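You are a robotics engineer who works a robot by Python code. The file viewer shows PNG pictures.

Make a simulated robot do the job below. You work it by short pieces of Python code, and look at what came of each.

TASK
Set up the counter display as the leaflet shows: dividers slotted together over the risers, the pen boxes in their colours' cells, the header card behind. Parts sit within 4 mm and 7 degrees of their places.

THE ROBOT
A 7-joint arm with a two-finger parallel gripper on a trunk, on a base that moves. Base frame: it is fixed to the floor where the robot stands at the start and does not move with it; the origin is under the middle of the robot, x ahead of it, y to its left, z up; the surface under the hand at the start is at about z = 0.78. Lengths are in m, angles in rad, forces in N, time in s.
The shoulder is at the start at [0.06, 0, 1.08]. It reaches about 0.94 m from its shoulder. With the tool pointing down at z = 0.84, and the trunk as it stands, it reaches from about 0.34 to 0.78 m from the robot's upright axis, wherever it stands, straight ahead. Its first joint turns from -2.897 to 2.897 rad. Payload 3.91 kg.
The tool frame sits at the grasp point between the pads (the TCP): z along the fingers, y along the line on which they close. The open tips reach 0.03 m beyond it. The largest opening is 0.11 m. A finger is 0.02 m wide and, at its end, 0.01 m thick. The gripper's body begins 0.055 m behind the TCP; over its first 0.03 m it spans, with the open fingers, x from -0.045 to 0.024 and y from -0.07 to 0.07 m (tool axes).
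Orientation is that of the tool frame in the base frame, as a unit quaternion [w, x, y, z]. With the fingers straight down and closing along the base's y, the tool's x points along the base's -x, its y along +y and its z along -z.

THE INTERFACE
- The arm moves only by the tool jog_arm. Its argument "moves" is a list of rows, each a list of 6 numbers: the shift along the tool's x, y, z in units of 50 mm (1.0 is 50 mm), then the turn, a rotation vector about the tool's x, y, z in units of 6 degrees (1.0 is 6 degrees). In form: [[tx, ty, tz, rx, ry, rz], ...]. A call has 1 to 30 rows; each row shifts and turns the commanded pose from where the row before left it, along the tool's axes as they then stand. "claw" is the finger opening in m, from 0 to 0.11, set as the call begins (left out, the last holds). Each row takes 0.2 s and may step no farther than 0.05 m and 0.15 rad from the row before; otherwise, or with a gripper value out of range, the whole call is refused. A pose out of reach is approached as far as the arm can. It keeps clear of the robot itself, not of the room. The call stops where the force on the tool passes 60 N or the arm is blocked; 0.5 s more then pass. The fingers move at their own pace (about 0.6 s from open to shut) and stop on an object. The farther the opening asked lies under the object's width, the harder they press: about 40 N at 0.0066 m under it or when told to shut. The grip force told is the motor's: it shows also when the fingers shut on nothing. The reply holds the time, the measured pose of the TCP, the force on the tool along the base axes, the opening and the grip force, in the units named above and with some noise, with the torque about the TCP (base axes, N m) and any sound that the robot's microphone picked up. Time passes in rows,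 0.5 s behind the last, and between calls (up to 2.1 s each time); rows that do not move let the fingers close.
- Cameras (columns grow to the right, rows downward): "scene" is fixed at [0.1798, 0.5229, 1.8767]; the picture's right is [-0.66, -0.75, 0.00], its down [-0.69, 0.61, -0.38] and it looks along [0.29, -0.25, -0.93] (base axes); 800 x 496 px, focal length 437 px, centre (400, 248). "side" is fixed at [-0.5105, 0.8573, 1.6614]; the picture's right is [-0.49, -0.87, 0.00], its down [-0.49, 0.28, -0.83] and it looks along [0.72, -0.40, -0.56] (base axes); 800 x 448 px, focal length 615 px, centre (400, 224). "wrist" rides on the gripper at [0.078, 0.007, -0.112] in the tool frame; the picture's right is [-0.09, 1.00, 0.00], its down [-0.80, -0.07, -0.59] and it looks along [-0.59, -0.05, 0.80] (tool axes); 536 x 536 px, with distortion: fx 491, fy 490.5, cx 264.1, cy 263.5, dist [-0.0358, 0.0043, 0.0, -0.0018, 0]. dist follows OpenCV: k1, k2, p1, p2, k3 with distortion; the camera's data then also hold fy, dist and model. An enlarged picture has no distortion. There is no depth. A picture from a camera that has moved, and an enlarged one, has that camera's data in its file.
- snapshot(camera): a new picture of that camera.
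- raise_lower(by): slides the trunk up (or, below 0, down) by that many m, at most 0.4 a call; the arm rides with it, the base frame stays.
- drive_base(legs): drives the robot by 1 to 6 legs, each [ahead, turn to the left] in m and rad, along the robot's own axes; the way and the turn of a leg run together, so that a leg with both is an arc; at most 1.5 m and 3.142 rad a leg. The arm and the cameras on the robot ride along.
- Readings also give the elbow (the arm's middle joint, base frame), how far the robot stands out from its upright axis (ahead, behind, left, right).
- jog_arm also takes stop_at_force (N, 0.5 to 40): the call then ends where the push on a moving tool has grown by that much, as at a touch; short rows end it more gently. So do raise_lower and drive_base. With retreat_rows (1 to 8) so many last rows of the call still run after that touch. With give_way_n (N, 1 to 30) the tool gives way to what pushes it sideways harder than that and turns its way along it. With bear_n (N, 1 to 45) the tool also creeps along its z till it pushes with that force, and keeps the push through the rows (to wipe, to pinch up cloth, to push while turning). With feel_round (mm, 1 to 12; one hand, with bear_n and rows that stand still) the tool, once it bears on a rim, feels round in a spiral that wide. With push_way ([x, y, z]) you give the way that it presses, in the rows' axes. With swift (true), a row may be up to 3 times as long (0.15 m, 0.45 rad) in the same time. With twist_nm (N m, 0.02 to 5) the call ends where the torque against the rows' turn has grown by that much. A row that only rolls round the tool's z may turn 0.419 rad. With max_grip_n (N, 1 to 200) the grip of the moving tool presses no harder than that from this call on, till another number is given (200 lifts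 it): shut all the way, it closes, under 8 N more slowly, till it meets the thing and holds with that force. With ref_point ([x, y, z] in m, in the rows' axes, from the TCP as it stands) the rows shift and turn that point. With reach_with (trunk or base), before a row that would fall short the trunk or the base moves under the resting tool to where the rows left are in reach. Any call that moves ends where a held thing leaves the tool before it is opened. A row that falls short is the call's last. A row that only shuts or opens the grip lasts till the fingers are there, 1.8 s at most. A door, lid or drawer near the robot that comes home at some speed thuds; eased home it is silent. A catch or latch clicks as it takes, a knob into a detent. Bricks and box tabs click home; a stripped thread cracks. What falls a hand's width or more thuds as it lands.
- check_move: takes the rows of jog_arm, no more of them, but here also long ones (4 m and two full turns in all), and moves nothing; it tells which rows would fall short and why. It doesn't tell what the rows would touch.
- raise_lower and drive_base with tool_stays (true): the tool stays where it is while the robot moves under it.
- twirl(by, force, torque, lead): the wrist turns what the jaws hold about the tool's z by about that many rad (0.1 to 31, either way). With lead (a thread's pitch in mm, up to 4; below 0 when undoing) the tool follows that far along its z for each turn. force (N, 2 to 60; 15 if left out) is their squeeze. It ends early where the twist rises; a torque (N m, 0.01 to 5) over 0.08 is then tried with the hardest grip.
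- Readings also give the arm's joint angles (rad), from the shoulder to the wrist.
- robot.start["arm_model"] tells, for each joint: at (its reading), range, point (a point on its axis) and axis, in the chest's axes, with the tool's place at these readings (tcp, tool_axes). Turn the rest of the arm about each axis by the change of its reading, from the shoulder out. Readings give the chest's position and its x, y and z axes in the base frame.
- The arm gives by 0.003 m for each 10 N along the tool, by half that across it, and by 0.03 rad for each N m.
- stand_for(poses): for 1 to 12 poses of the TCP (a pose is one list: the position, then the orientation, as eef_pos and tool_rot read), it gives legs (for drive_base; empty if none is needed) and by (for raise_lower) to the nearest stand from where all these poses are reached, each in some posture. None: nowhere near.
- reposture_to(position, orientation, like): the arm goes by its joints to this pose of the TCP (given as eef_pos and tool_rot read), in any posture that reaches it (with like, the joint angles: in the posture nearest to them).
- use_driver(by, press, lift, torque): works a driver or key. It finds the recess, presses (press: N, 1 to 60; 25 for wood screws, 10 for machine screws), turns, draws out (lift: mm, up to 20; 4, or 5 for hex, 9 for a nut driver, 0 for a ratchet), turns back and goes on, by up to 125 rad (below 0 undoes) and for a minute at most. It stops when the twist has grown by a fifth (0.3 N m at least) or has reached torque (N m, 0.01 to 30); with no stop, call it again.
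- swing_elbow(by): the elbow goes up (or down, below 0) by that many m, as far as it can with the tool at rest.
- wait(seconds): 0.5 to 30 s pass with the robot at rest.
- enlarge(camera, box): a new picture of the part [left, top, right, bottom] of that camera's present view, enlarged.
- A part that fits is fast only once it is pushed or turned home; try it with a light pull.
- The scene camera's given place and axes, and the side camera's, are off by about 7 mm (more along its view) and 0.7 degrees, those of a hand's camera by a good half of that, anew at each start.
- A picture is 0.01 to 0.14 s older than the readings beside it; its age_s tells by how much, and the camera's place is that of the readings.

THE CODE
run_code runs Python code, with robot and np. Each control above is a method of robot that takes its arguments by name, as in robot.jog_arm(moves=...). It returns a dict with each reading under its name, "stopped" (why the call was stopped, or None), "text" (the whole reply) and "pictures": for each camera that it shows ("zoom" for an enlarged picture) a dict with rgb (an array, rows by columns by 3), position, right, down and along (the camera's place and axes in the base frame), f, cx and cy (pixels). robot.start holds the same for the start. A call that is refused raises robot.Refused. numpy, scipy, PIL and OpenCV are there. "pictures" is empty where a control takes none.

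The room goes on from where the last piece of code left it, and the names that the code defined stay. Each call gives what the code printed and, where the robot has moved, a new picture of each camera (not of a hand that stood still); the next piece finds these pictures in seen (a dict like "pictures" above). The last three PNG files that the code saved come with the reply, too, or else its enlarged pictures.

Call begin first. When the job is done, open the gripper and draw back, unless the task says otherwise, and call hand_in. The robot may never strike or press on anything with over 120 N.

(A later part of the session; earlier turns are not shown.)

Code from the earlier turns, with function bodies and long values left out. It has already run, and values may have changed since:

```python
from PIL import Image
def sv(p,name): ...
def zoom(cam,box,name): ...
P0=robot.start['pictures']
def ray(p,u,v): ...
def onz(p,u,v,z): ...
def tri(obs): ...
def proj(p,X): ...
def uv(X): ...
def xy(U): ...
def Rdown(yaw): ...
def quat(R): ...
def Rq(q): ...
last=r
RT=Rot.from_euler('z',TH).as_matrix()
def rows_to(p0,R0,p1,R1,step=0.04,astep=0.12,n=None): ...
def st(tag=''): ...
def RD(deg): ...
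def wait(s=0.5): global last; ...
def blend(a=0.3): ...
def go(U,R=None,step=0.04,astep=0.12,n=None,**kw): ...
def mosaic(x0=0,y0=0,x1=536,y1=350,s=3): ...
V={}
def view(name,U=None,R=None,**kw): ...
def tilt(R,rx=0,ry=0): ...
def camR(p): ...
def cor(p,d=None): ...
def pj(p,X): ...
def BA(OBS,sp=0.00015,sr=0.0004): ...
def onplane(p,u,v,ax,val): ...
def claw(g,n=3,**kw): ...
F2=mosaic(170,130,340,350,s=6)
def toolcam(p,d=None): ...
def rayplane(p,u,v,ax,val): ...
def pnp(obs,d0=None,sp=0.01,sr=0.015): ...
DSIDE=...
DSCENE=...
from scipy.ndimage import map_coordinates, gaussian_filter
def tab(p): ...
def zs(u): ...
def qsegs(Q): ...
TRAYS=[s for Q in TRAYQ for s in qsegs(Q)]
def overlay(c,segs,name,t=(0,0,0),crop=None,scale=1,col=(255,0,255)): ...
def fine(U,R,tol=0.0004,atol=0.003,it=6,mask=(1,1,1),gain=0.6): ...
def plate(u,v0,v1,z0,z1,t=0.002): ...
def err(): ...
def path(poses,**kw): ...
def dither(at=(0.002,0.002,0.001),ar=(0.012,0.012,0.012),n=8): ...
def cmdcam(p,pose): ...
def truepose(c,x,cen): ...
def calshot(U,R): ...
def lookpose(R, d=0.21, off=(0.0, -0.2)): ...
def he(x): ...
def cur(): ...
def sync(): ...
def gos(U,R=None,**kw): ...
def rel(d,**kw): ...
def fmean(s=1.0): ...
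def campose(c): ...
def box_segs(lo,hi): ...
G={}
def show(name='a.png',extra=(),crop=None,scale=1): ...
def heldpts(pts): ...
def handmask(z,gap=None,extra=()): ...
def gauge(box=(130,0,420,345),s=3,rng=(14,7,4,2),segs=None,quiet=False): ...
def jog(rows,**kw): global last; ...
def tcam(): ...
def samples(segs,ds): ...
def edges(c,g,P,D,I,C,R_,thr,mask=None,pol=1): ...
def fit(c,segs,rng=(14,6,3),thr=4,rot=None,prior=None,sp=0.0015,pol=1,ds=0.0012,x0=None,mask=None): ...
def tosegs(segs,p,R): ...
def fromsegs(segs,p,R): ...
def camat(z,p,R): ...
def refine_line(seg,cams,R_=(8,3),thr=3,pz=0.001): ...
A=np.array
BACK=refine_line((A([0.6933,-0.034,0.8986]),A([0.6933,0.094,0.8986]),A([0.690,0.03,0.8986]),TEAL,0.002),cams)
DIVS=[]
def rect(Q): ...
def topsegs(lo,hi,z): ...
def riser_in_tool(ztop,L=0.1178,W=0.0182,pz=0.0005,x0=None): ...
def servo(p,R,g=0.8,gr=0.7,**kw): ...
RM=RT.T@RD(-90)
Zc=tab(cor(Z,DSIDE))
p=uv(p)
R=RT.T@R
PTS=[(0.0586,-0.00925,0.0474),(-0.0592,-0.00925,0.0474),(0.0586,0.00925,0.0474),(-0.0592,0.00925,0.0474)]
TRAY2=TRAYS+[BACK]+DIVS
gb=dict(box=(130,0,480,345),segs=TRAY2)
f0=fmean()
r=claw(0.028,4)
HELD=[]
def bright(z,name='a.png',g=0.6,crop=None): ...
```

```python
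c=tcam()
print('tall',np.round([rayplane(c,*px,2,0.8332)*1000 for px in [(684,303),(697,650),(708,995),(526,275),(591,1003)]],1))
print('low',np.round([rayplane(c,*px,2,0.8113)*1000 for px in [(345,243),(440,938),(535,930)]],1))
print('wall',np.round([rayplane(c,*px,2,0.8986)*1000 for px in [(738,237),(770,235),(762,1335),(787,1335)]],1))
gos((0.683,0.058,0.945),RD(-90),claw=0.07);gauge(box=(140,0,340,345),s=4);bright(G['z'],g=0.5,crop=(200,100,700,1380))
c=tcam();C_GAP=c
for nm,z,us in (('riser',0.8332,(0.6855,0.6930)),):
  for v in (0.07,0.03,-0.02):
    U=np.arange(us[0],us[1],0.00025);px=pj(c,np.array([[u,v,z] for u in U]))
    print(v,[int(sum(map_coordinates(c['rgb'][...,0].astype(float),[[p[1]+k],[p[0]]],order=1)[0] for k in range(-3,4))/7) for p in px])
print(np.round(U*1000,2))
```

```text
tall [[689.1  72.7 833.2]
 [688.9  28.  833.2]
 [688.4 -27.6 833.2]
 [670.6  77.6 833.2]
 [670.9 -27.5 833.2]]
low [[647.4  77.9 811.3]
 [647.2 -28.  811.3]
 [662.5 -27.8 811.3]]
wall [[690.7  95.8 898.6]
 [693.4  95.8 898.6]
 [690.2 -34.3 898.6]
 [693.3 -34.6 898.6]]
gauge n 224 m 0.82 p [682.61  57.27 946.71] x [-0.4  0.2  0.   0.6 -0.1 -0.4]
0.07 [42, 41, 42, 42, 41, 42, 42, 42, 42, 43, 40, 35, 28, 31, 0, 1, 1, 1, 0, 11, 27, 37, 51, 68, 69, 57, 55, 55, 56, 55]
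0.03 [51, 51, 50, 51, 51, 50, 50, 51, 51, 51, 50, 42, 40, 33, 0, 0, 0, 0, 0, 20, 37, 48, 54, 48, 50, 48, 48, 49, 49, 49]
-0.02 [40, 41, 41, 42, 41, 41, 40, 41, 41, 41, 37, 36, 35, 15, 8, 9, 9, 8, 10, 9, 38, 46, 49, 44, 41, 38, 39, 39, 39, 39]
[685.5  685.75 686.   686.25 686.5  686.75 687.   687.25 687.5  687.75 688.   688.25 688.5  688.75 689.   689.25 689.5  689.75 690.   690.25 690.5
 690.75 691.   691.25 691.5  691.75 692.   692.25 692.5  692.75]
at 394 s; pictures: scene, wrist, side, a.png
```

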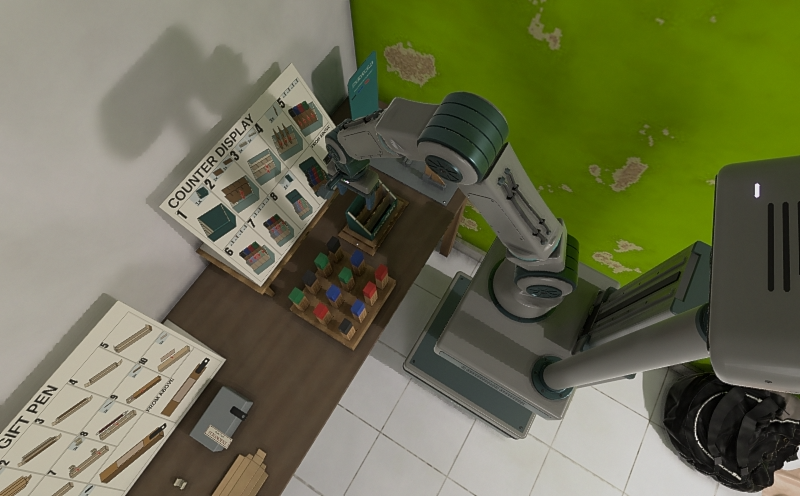

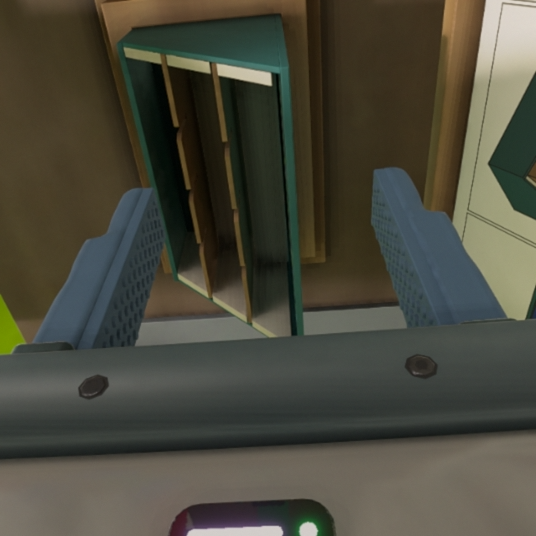

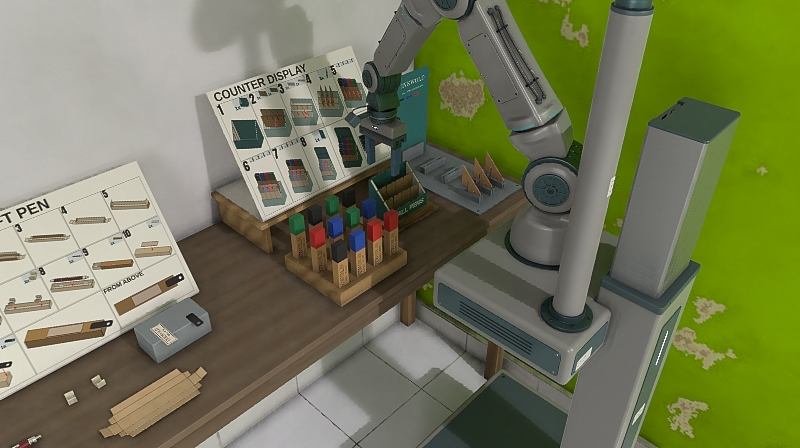

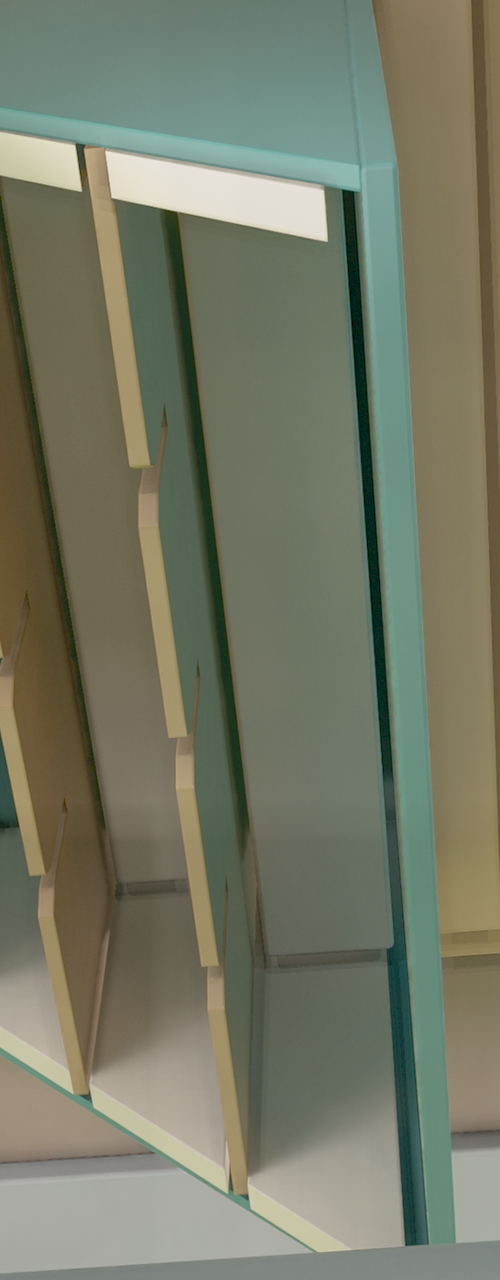

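```python
X,e=tri([(cor(V['t0']),425,772),(cor(V['t1']),192,461)]);print('stand lip',uv(X),e)
X,e=tri([(cor(V['t0']),447,833),(cor(V['t1']),181,537)]);print('leaflet corner',uv(X),e)
print('leaflet top',uv(tri([(cor(P0['side'],DSIDE),351,46),(cor(P0['scene'],DSCENE),293,62)])[0]))
tc=toolcam(F2);print('holder',rayplane(tc,200,1215,0,0.01),rayplane(tc,0,1232,0,0.01))
gos((0.6945,0.0303,0.945),RD(-90),claw=0.015);wait(1);TRAY2=TRAYS+[BACK]+DIVS;gb=dict(box=(60,0,400,345),segs=TRAY2)
gauge(**gb);print(last['finger_gap'],fit.inl)
r=servo((0.6945,0.0312,0.933),RM,step=0.003,stop_at_force=2.5);gauge(**gb);f0=fmean();show(extra=[BACK]+DIVS,scale=0.7)
```

```text
stand lip [ 0.7518 -0.0689  0.8624] [0.0002 0.0002]
leaflet corner [ 0.7595 -0.0617  0.8793] [0.0002 0.0002]
leaflet top [ 0.9138 -0.0663  1.1315]
holder [ 0.01   -0.0124 -0.0402] [ 0.01   -0.0194 -0.0403]
gauge n 259 m 0.24 p [695.04  29.48 945.3 ] x [-0.5  0.6 -0.2  0.2 -0.4 -0.6]
0.0192 [13  0 15  3  0  0  0  0  0  0  0  0  0  0  0  0 13  3 12  0  0  0  0  0 38 49 49 33 31]
  servo [ -0.43   1.37 -12.3 ] [1.4 0.7 2.2]
gauge n 288 m 0.25 p [694.3   32.45 933.47] x [-0.2  1.3 -0.2  1.2  0.6  1.4]
at 401 s; pictures: scene, wrist, side, a.png
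```

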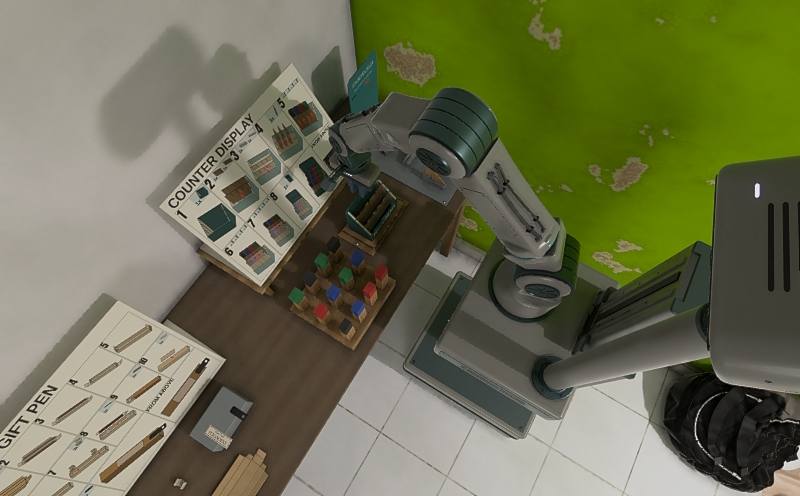

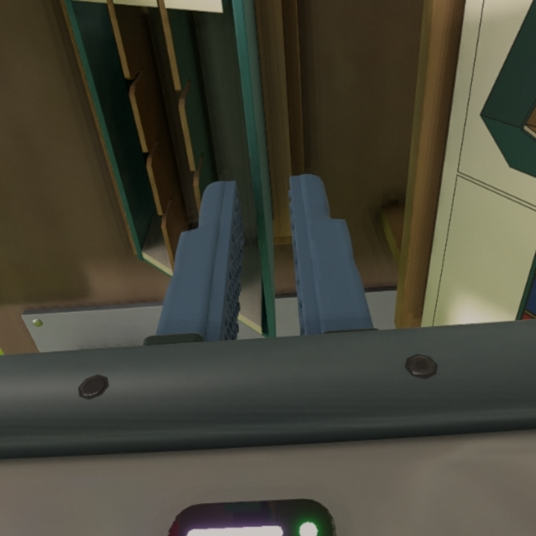

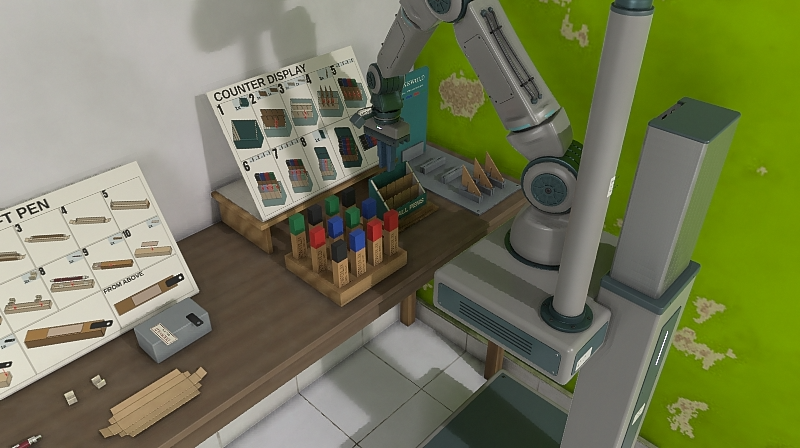

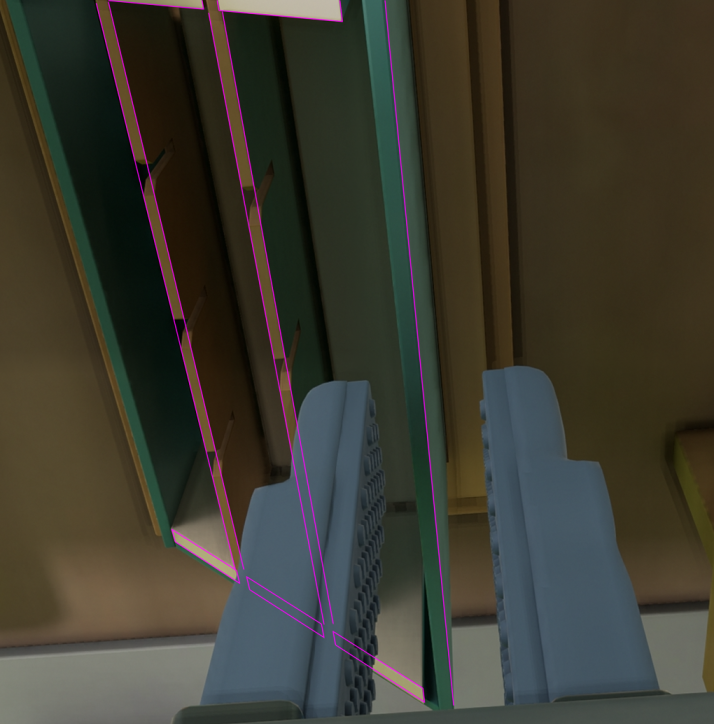

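```python
claw(0.0115,4);st()
r=servo((0.6939,0.0312,0.905),RM,gr=0,step=0.003,stop_at_force=2.5);gauge(**gb);print(fmean()-f0)
if not r['stopped']:
    r=servo((0.6939,0.0312,0.870),RM,gr=0,step=0.003,stop_at_force=2.5);gauge(**gb);print(fmean()-f0)
if not r['stopped']:
    r=rel([0,0,-0.011],step=0.0005,stop_at_force=2);gauge(**gb);print(fmean()-f0)
def riser_front():
    c=tcam();out=[]
    for v in (0.075,0.05):
        U=np.arange(0.667,0.673,0.0001);px=pj(c,np.array([[u,v,0.8332] for u in U]))
        pr=sum(map_coordinates(c['rgb'][...,0].astype(float),[px[:,1]+k,px[:,0]+k*0.15],order=1) for k in range(-8,9))
        out.append(U[np.gradient(gaussian_filter(pr,1.5)).argmax()]*1000)
    return np.round(out,2)
print(riser_front());bright(G['z'],crop=(0,0,800,700))
```

```text
U [0.6944 0.0317 0.9318] yaw -89.59 z [-0.0004 -0.0028 -1.    ] F [-0.1754 -0.5738  0.4   ] gap 0.0114 grip 0.0
  servo [ -0.32  -1.   -28.47] [ 0.  0. -0.]
gauge n 321 m 0.28 p [694.1   31.17 905.38] x [-0.2 -0.2 -0.7  1.4  0.3 -0.5]
[ 0.0881 -0.3616 -0.03  ]
  servo [ -0.16   0.02 -35.38] [ 0.  0. -0.]
gauge n 145 m 0.03 p [693.81  32.18 870.18] x [ 0.7  0.  -1.  -0.1 -0.6 -0.1]
[ 0.1155 -0.4431 -0.23  ]
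STOPPED: stopped in row 18: the force on the tool changed by as much as was asked; the commanded pose now lies on the r
gauge n 198 m 0.25 p [693.45  31.02 862.46] x [-1.5  0.1 -0.4 -0.1 -1.3  0.1]
[ 0.0643 -0.166   0.76  ]
[669.7 669.6]
at 416 s; pictures: scene, wrist, side, a.png
```

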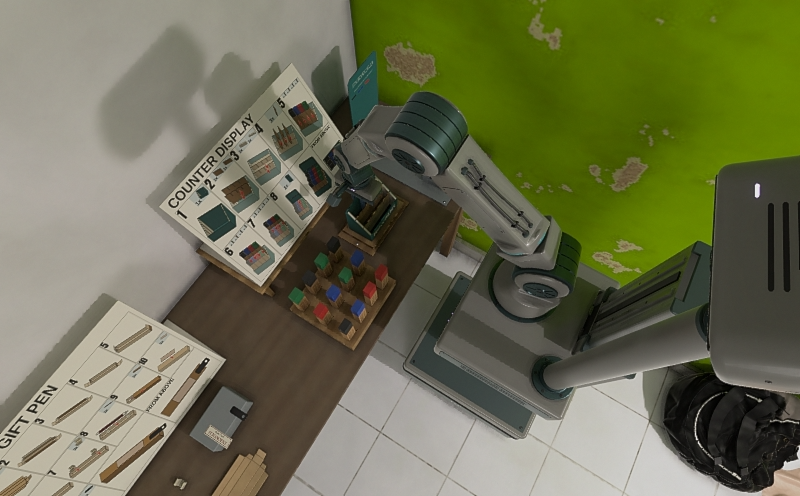

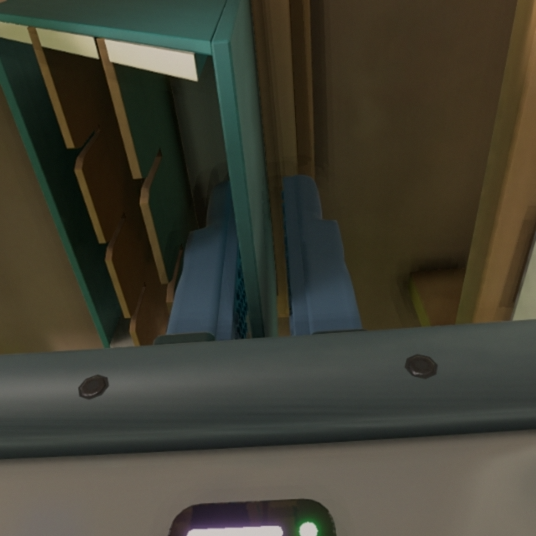

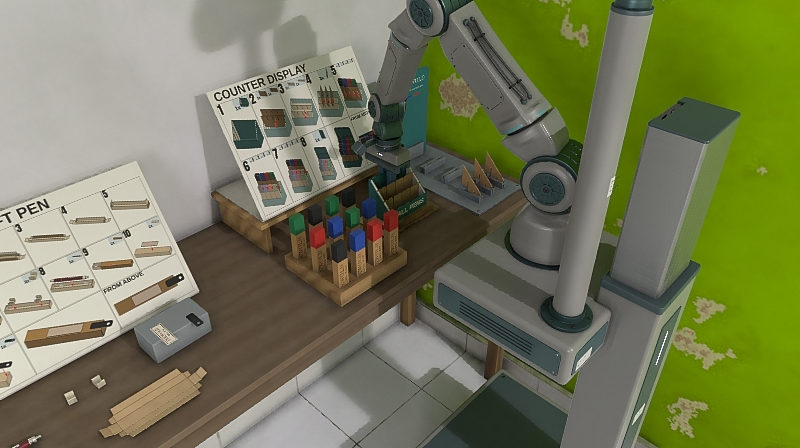

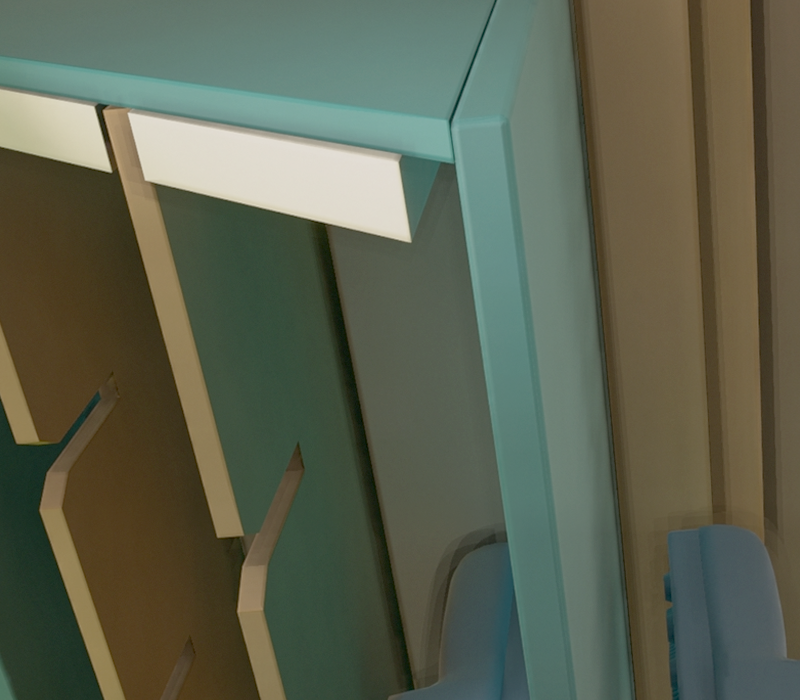

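```python
rel([0,0,-0.0011]);print(fmean()-f0)
for k,dv in enumerate((-0.003,0.0035,-0.0035,0.003)):
    r=rel([-0.0007,dv,0],n=4);f=fmean()-f0;gauge(**gb);print(k,f,riser_front())
    if np.linalg.norm(f)>8: break
rel([0,0,0.005],step=0.002);gauge(**gb);print(fmean()-f0,riser_front());bright(G['z'],crop=(0,0,800,700))
```

```text
[ 0.2555 -0.6009  2.82  ]
gauge n 197 m 0.26 p [693.52  29.76 862.86] x [ 0.1 -0.2  0.1  0.4 -1.   0.9]
0 [0.4151 0.9815 2.87  ] [669.7 669.6]
gauge n 195 m 0.27 p [692.84  30.87 862.79] x [-1.5 -0.1  0.6  0.2 -1.   0.8]
1 [ 0.5456 -1.704   2.57  ] [669. 669.]
gauge n 201 m 0.79 p [691.93  29.38 862.25] x [-0.5  0.4 -0.3  0.2 -2.7  0.4]
2 [0.9241 1.2442 2.6   ] [669.  668.1]
gauge n 96 m 0.95 p [689.24  31.19 861.16] x [0.3 0.1 1.6 0.1 0.2 0.3]
3 [ 0.7027 -1.5324  3.14  ] [672.3 667.3]
gauge n 181 m 0.49 p [691.    31.71 866.66] x [-0.1  0.3 -0.1  0.4 -1.1  0.6]
[-0.1576 -0.276   0.27  ] [672.6 667.4]
at 431 s; pictures: scene, wrist, side, a.png
```

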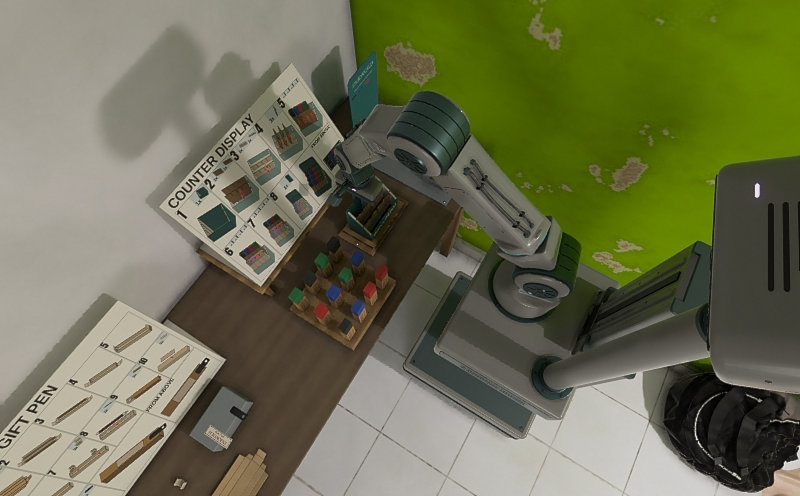

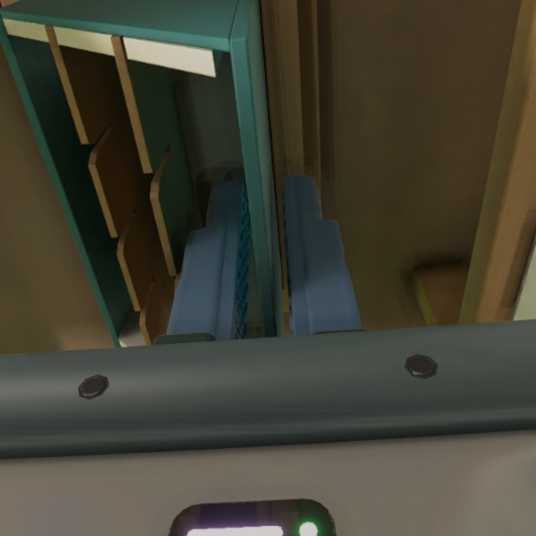

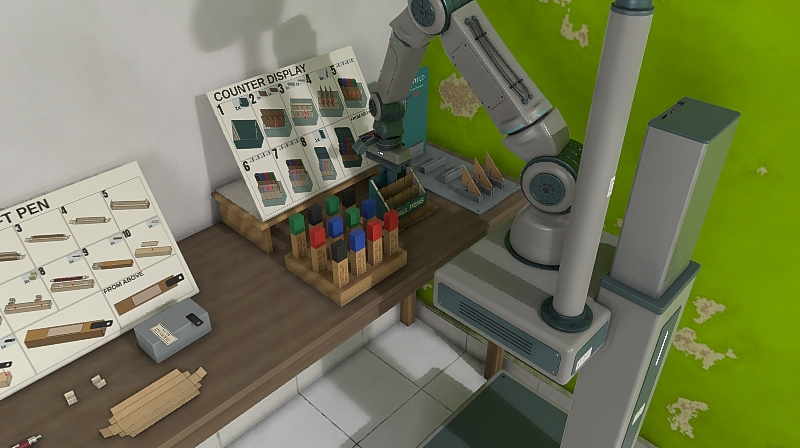

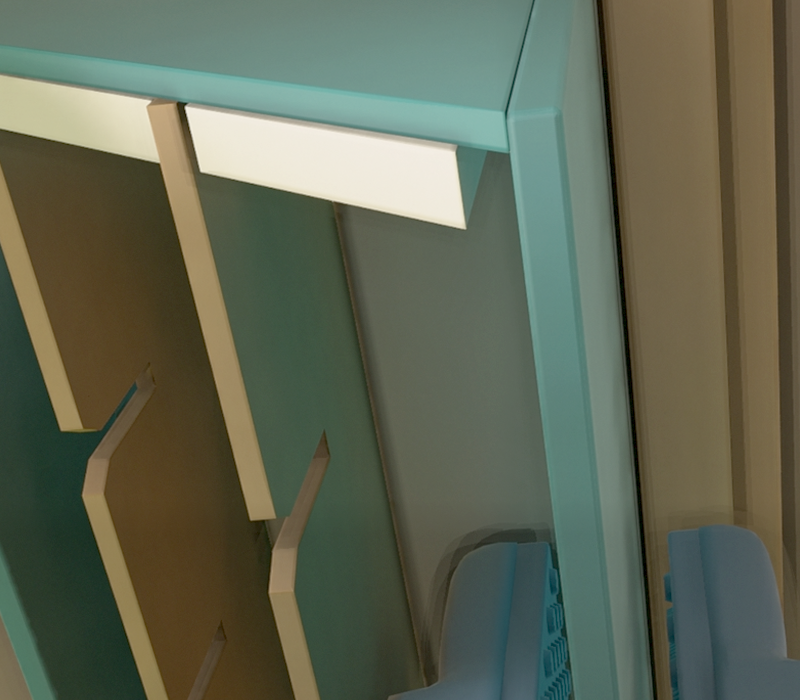

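```python
rel([0.001,0,0.03],step=0.005,stop_at_force=4);rel([0,0,0.05],step=0.01,stop_at_force=4);sync()
gos((0.683,0.06,0.95),RD(-90),claw=0.07,max_grip_n=200);gauge(box=(140,0,340,345),s=4);bright(G['z'],g=0.5,crop=(0,100,700,1380))
def gapcheck():
  c=tcam()
  for v in (0.07,0.03,-0.02):
    U=np.arange(0.6845,0.6915,0.00025);px=pj(c,np.array([[u,v,0.8325] for u in U]))
    print(v,[int(sum(map_coordinates(c['rgb'][...,0].astype(float),[[p[1]+k],[p[0]]],order=1)[0] for k in range(-3,4))/7) for p in px])
  print(np.round(U*1000,2))
gapcheck();c=tcam()
for i,(u0,z0) in enumerate(((0.6445,0.8547),(0.6665,0.8767))):
    for j,sg in enumerate((-1,1)):
        DIVS[2*i+j]=refine_line((A([u0+sg*0.001,-0.029,z0]),A([u0+sg*0.001,0.090,z0]),A([u0,0.03,z0]),(1,0,0),0.002),[c],R_=(7,3),pz=1e-5)
```

```text
gauge n 229 m 0.81 p [682.46  61.46 951.1 ] x [-0.8 -0.2 -0.2  0.5 -0.4 -0.1]
0.07 [38, 39, 38, 35, 32, 30, 34, 46, 51, 59, 10, 3, 3, 3, 2, 1, 2, 2, 1, 2, 1, 1, 2, 7, 26, 36, 49, 66, 66]
0.03 [46, 47, 46, 43, 38, 30, 21, 19, 2, 0, 1, 1, 1, 0, 0, 1, 1, 1, 1, 1, 1, 2, 1, 14, 35, 40, 47, 42, 43]
-0.02 [40, 41, 40, 40, 38, 35, 32, 31, 34, 34, 33, 33, 32, 11, 7, 8, 5, 6, 6, 6, 10, 12, 11, 11, 43, 46, 45, 39, 37]
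[684.5  684.75 685.   685.25 685.5  685.75 686.   686.25 686.5  686.75 687.   687.25 687.5  687.75 688.   688.25 688.5  688.75 689.   689.25 689.5
 689.75 690.   690.25 690.5  690.75 691.   691.25 691.5 ]
line [643.53 -29.   854.7 ] [643.57  90.   854.7 ] 52 0.07
line [645.55 -29.   854.7 ] [645.61  90.   854.7 ] 57 0.04
line [665.28 -29.   876.7 ] [665.28  90.   876.7 ] 53 0.04
line [667.25 -29.   876.7 ] [667.31  90.   876.7 ] 59 0.05
at 437 s; pictures: scene, wrist, side, a.png
```

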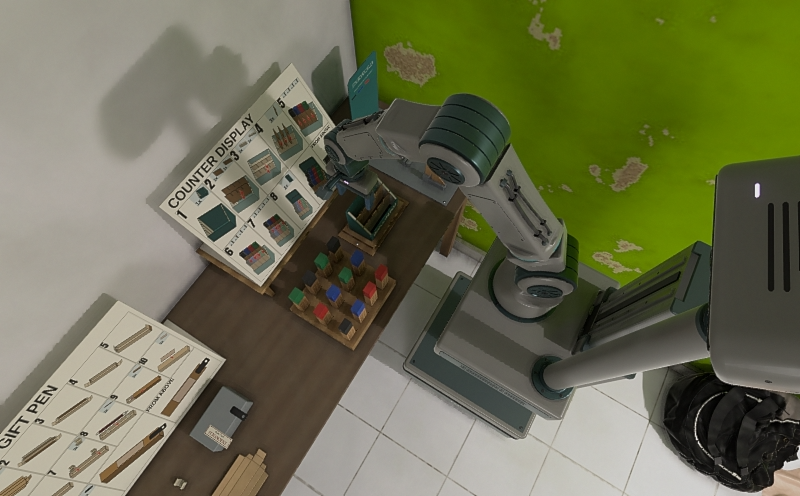

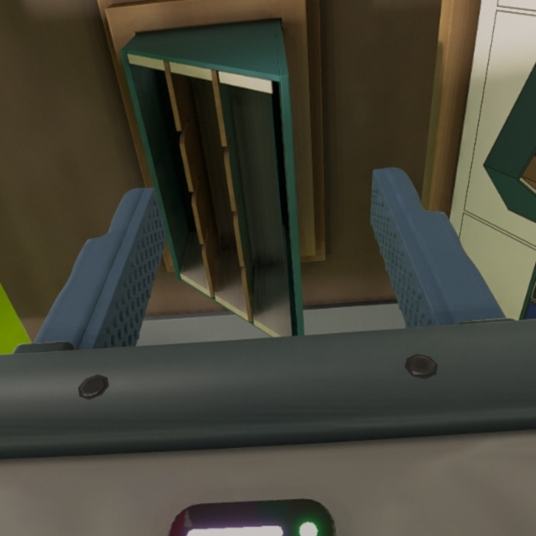

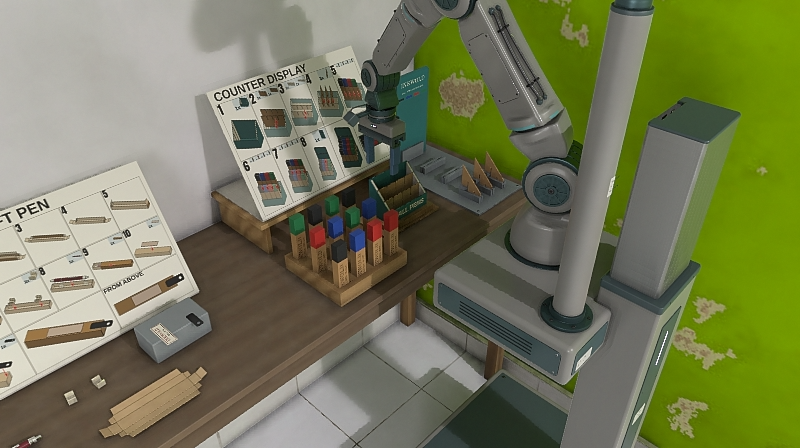

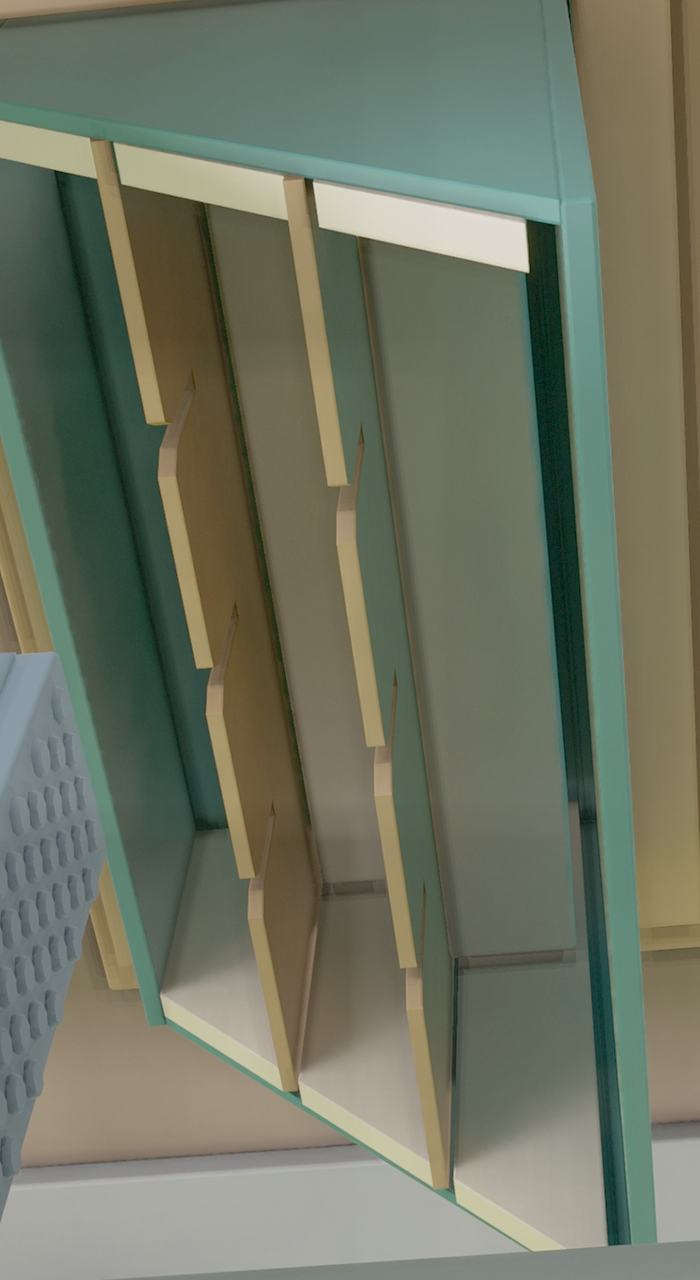

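```python
for nm,z,L in (('tall',0.8767,[(337,486),(347,543),(375,746),(383,792),(407,967),(414,1008)]),('short',0.8547,[(157,423),(167,475),(204,667),(216,712),(247,878),(256,918)])):
    q=np.array([rayplane(c,a,b+100,2,z)[1] for a,b in L])*1000;print(nm,q,(q[::2]+q[1::2])/2)
r1=cor(V['r1'])
print(np.round([onplane(r1,*px,1,-0.2534)*1000 for px in [(687,768),(687,750),(765,757),(777,756),(862,807),(874,806),(874,766),(880,760),(953,762),(977,927)]],1))
gos((0.62,0.0,1.0),RD(-90));view('r4',(0.575,-0.09,0.93),tilt(RD(-90),0,-22),x0=150,y0=0,x1=400,y1=345);sv(V['r4'],'a.png')
```

```text
tall [64.2711 58.0176 33.8055 27.8181  3.2103 -3.048 ] [61.1444 30.8118  0.0812]
short [64.2979 58.2084 33.8631 27.654   3.1423 -3.2338] [61.2531 30.7586 -0.0458]
[[ 539.6 -253.4  810.7]
 [ 539.2 -253.4  803.2]
 [ 558.1 -253.4  808.6]
 [ 561.  -253.4  808.5]
 [ 580.3 -253.4  830.9]
 [ 583.  -253.4  830.8]
 [ 583.7 -253.4  815.5]
 [ 585.2 -253.4  813.3]
 [ 601.9 -253.4  816.2]
 [ 601.6 -253.4  873.3]]
r4 U [ 0.575  -0.0891  0.9295] yaw -90.07 z [ 0.0031 -0.3711 -0.9286] F [0.7254 1.3467 0.7   ] gap 0.0692 grip 0.0
at 441 s; pictures: scene, wrist, side, a.png
```

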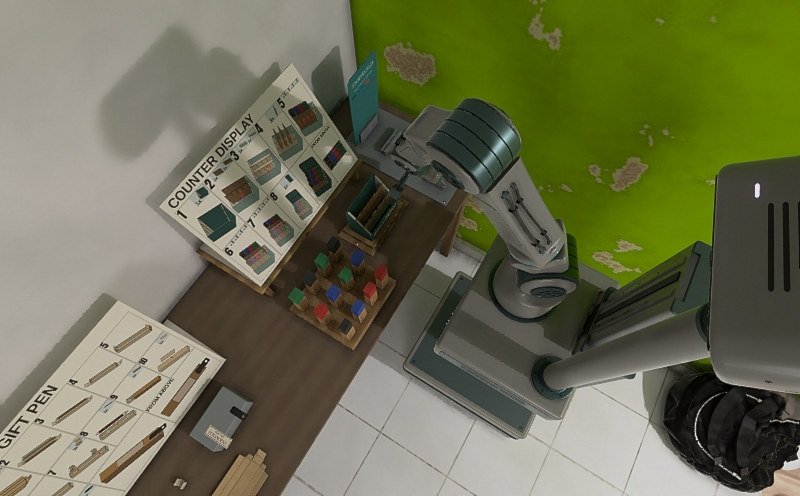

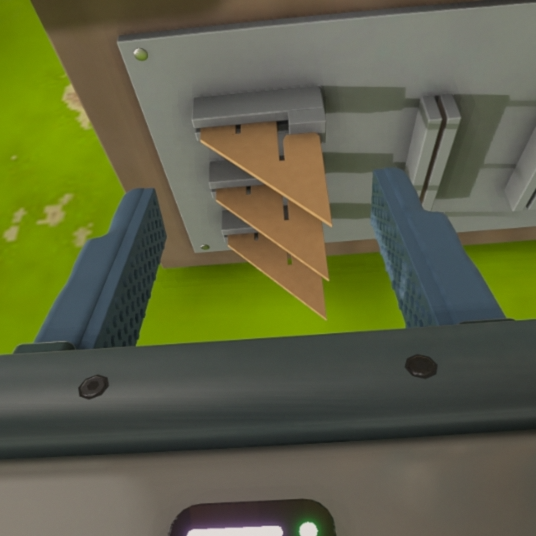

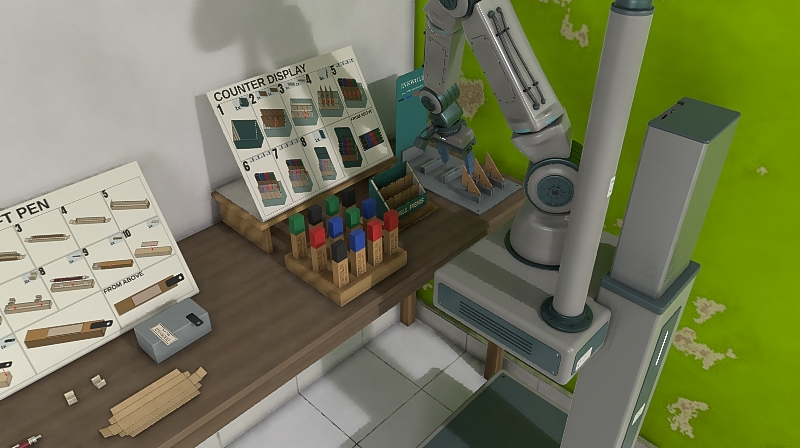

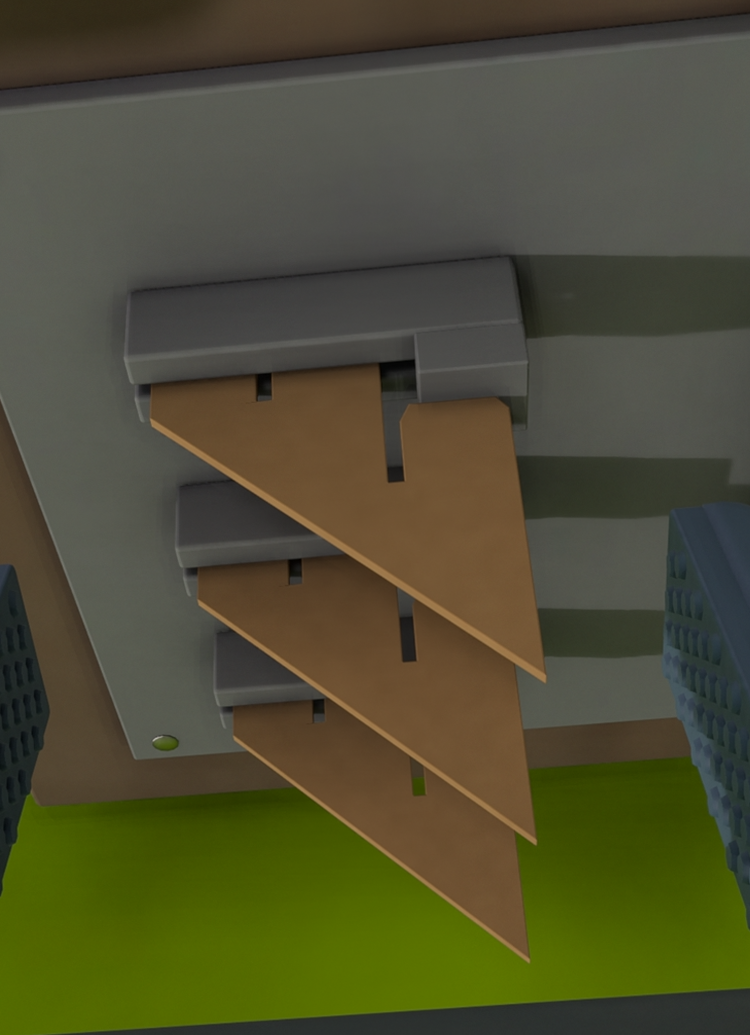

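```python
r4=cor(V['r4'])
print(np.round([onplane(r4,*px,1,-0.1535)*1000 for px in [(151,419),(150,385),(258,402),(273,401),(388,482),(405,481),(401,419),(408,405),(500,398),(510,407),(545,675)]],1))
print(np.round([onplane(r4,*px,1,-0.2035)*1000 for px in [(198,600),(289,585),(302,584),(402,662),(417,661),(536,838)]],1))
print(np.round([onplane(r4,*px,1,-0.2534)*1000 for px in [(233,739),(314,723),(325,722),(414,796),(427,795),(529,957)]],1))
def longdiv(v,du=0.0,dz=0.0):
    O=[(0.5396,0.787),(0.5396,0.8110),(0.6018,0.8735),(0.6018,0.809),(0.5830,0.809),(0.5830,0.8309),(0.5803,0.8309),(0.5803,0.787),(0.5610,0.787),(0.5610,0.8087),(0.5581,0.8087),(0.5581,0.787)]
    m=A([0.575+du,v,0.82+dz]);S=[]
    for s in (-0.001,0.001):
        for i in range(len(O)):
            a,b=O[i],O[(i+1)%len(O)];S.append((A([a[0]+du,v+s,a[1]+dz]),A([b[0]+du,v+s,b[1]+dz]),m))
    for i in (0,1,2): S.append((A([O[i][0]+du,v-0.001,O[i][1]+dz]),A([O[i][0]+du,v+0.001,O[i][1]+dz]),m))
    return S
def pregrasp_long(v):
    gos((0.5923,v,0.98),RD(0),claw=0.016);gos((0.5923,v,0.93),RD(0),step=0.02);gos((0.5923,v,0.91),RD(0),step=0.007)
    go((0.5923,v,0.884),RD(0),step=0.005,stop_at_force=4);wait(0.6);st()
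    z=mosaic(190,0,340,345,s=4);c=tab(cor(z));overlay(c,longdiv(v),'a.png',scale=0.8);return z,c
gos((0.58,-0.11,0.99),RD(-80))
z,c=pregrasp_long(-0.1545);print(campose(c)[0])
```

```text
[[ 539.8 -153.5  811.8]
 [ 539.4 -153.5  803.2]
 [ 558.7 -153.5  810. ]
 [ 561.3 -153.5  810.1]
 [ 580.3 -153.5  831.6]
 [ 583.1 -153.5  831.7]
 [ 583.3 -153.5  817.3]
 [ 584.7 -153.5  814.1]
 [ 600.6 -153.5  814.4]
 [ 602.1 -153.5  816.8]
 [ 601.6 -153.5  873.7]]
[[ 539.8 -203.5  811.6]
 [ 558.5 -203.5  809.7]
 [ 561.2 -203.5  809.7]
 [ 580.2 -203.5  831.5]
 [ 583.1 -203.5  831.6]
 [ 601.7 -203.5  873.2]]
[[ 539.7 -253.4  812.3]
 [ 558.7 -253.4  809.6]
 [ 561.3 -253.4  809.6]
 [ 580.5 -253.4  831.7]
 [ 583.4 -253.4  831.7]
 [ 601.7 -253.4  873.1]]
 U [ 0.5915 -0.1552  0.8847] yaw -0.20 z [-0.0003 -0.002  -1.    ] F [-0.4568  0.5579 -0.3   ] gap 0.016 grip 0.1
[ 0.5917 -0.1546  0.885 ]
at 449 s; pictures: scene, wrist, side, a.png
```

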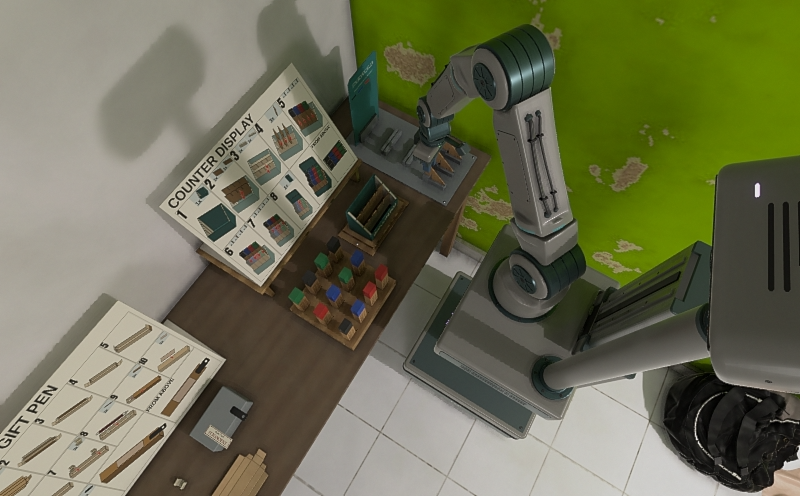

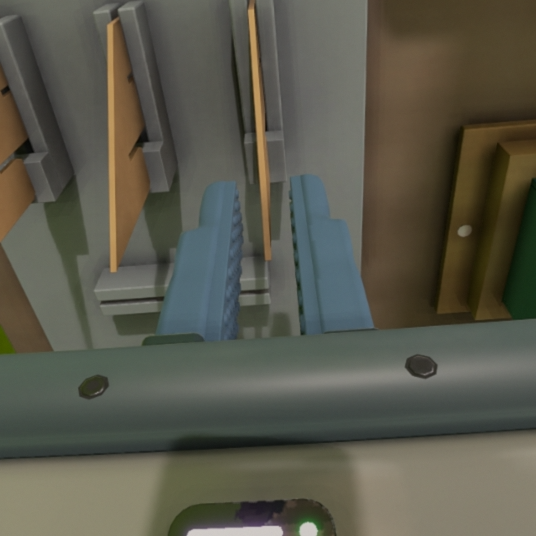

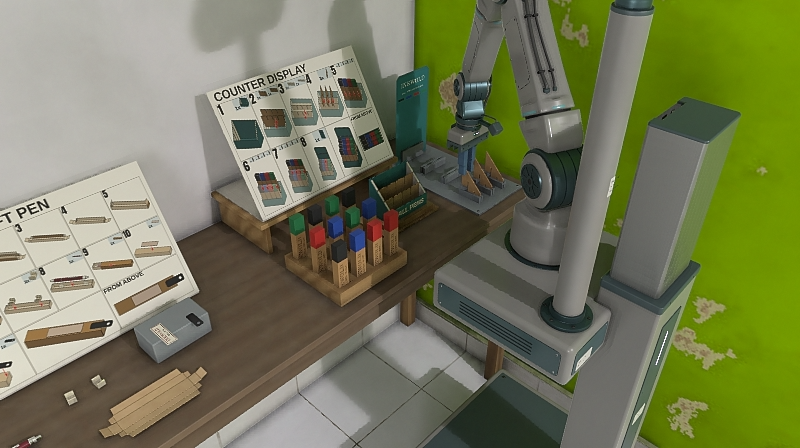

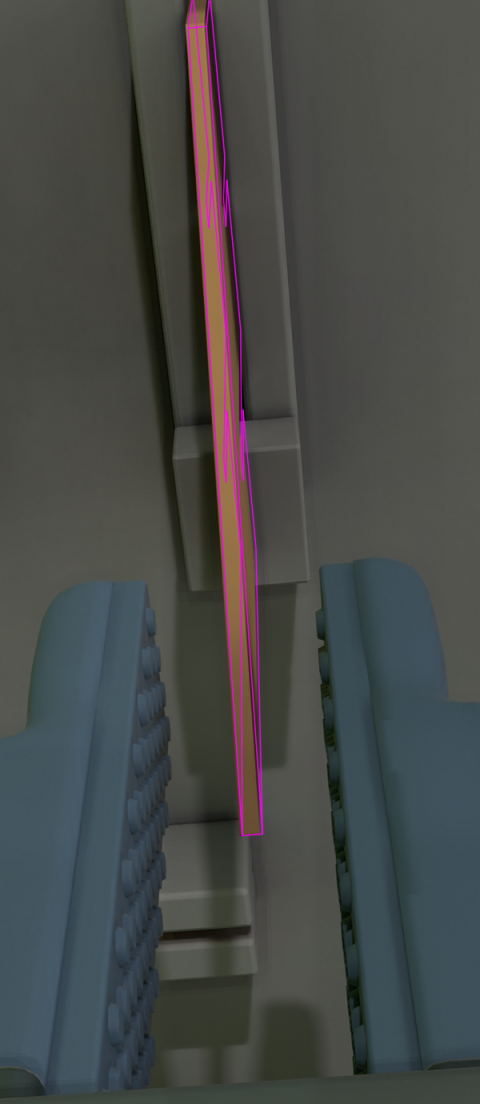

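```python
R0M=RT.T@RD(0)
def grasp_long(z,c,v):
    global HELD,PTS,OFF
    # fit its place from the front corner and the apex as the camera sees them
    a=lambda u,zz,s:A([u,v+s*0.001,zz]);m=A([0.57,v,0.842])
    S=[(a(0.5396,0.811,-1),a(0.6018,0.8735,-1),m),(a(0.6018,0.8735,-1),a(0.6018,0.8735,1),m,(1,0,0),0.0003),(a(0.5396,0.811,-1),a(0.5396,0.811,1),m,(1,0,0),0.0003)]
    x,n,mm=fit(c,S,rng=(14,6,3),thr=2,prior=[0.0006,0.0006,0.0004,1e-6,1e-6,1e-6]);print('long fit',np.round(x[:3]*1000,2),fit.inl)
    pg,Rg=campose(c);H=tosegs(longdiv(v,x[0],x[2]),pg,Rg)
    yc=lambda q,s:A([q[0],s,q[2]])
    HELD=[tuple(yc(q,np.sign(q[1]-(Rg.T@(A([0.57,v,0.83])-pg))[1])*0.001) for q in s[:2])+(s[2],) for s in H]
    PTS=[yc(Rg.T@(A([u+x[0],v,zz+x[2]])-pg),0) for u,zz in ((0.5396,0.787),(0.55975,0.787),(0.5817,0.809),(0.6018,0.814),(0.6018,0.8735))]
    print(np.round(A(PTS)*1000,1).tolist())
    f0=fmean();claw(0.0,6,max_grip_n=200);print(last['finger_gap'],fmean()-f0)
    r=rel([0,0,0.025],step=0.005,stop_at_force=6);assert not r['stopped']
    gos((0.5923,v,1.02),RD(0),step=0.02)
def longtarget(vt,zb):
    "tool pose that puts the front slot's foot at the short divider's line"
    s1=PTS[1];return A([0.64455,vt,zb])-R0M@s1
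grasp_long(z,c,-0.1545)
TRAY2=TRAYS+[BACK];gb=dict(box=(0,0,536,345),s=2,segs=TRAY2,rng=(10,5,3,2))
vt=0.0612;T=longtarget(vt,0.885);print(T)
gos((T[0],T[1],1.02),RD(0));gos((T[0],T[1],0.995),RD(0),step=0.008);f0=fmean();go(T,RD(0),step=0.003,stop_at_force=3)
gauge(**gb);print(heldpts(PTS)*1000,fit.inl);show()
```

```text
long fit [-0.42 -0.21  0.36] [73  6  6]
[[52.4, 0.0, 97.6], [32.3, 0.0, 97.6], [10.3, 0.0, 75.6], [-9.8, 0.0, 70.6], [-9.7, 0.0, 11.1]]
0.0007 [-0.0066  0.3889  0.21  ]
[0.6768 0.0612 0.9826]
gauge n 317 m 0.28 p [677.16  61.64 983.71] x [ 0.  -0.8 -0.   0.4 -0.2 -0.6]
[[624.8698  61.816  885.9972]
 [645.0196  61.7798 886.0354]
 [666.9279  61.7224 908.0768]
 [687.0184  61.6822 913.1149]
 [686.9059  61.6334 972.6146]] [22  3 22  0  9  3  9  0 22  3 22  3 22  3 22  3 22  3 22  3 22  3 22  3 49]
at 462 s; pictures: scene, wrist, side, a.png
```

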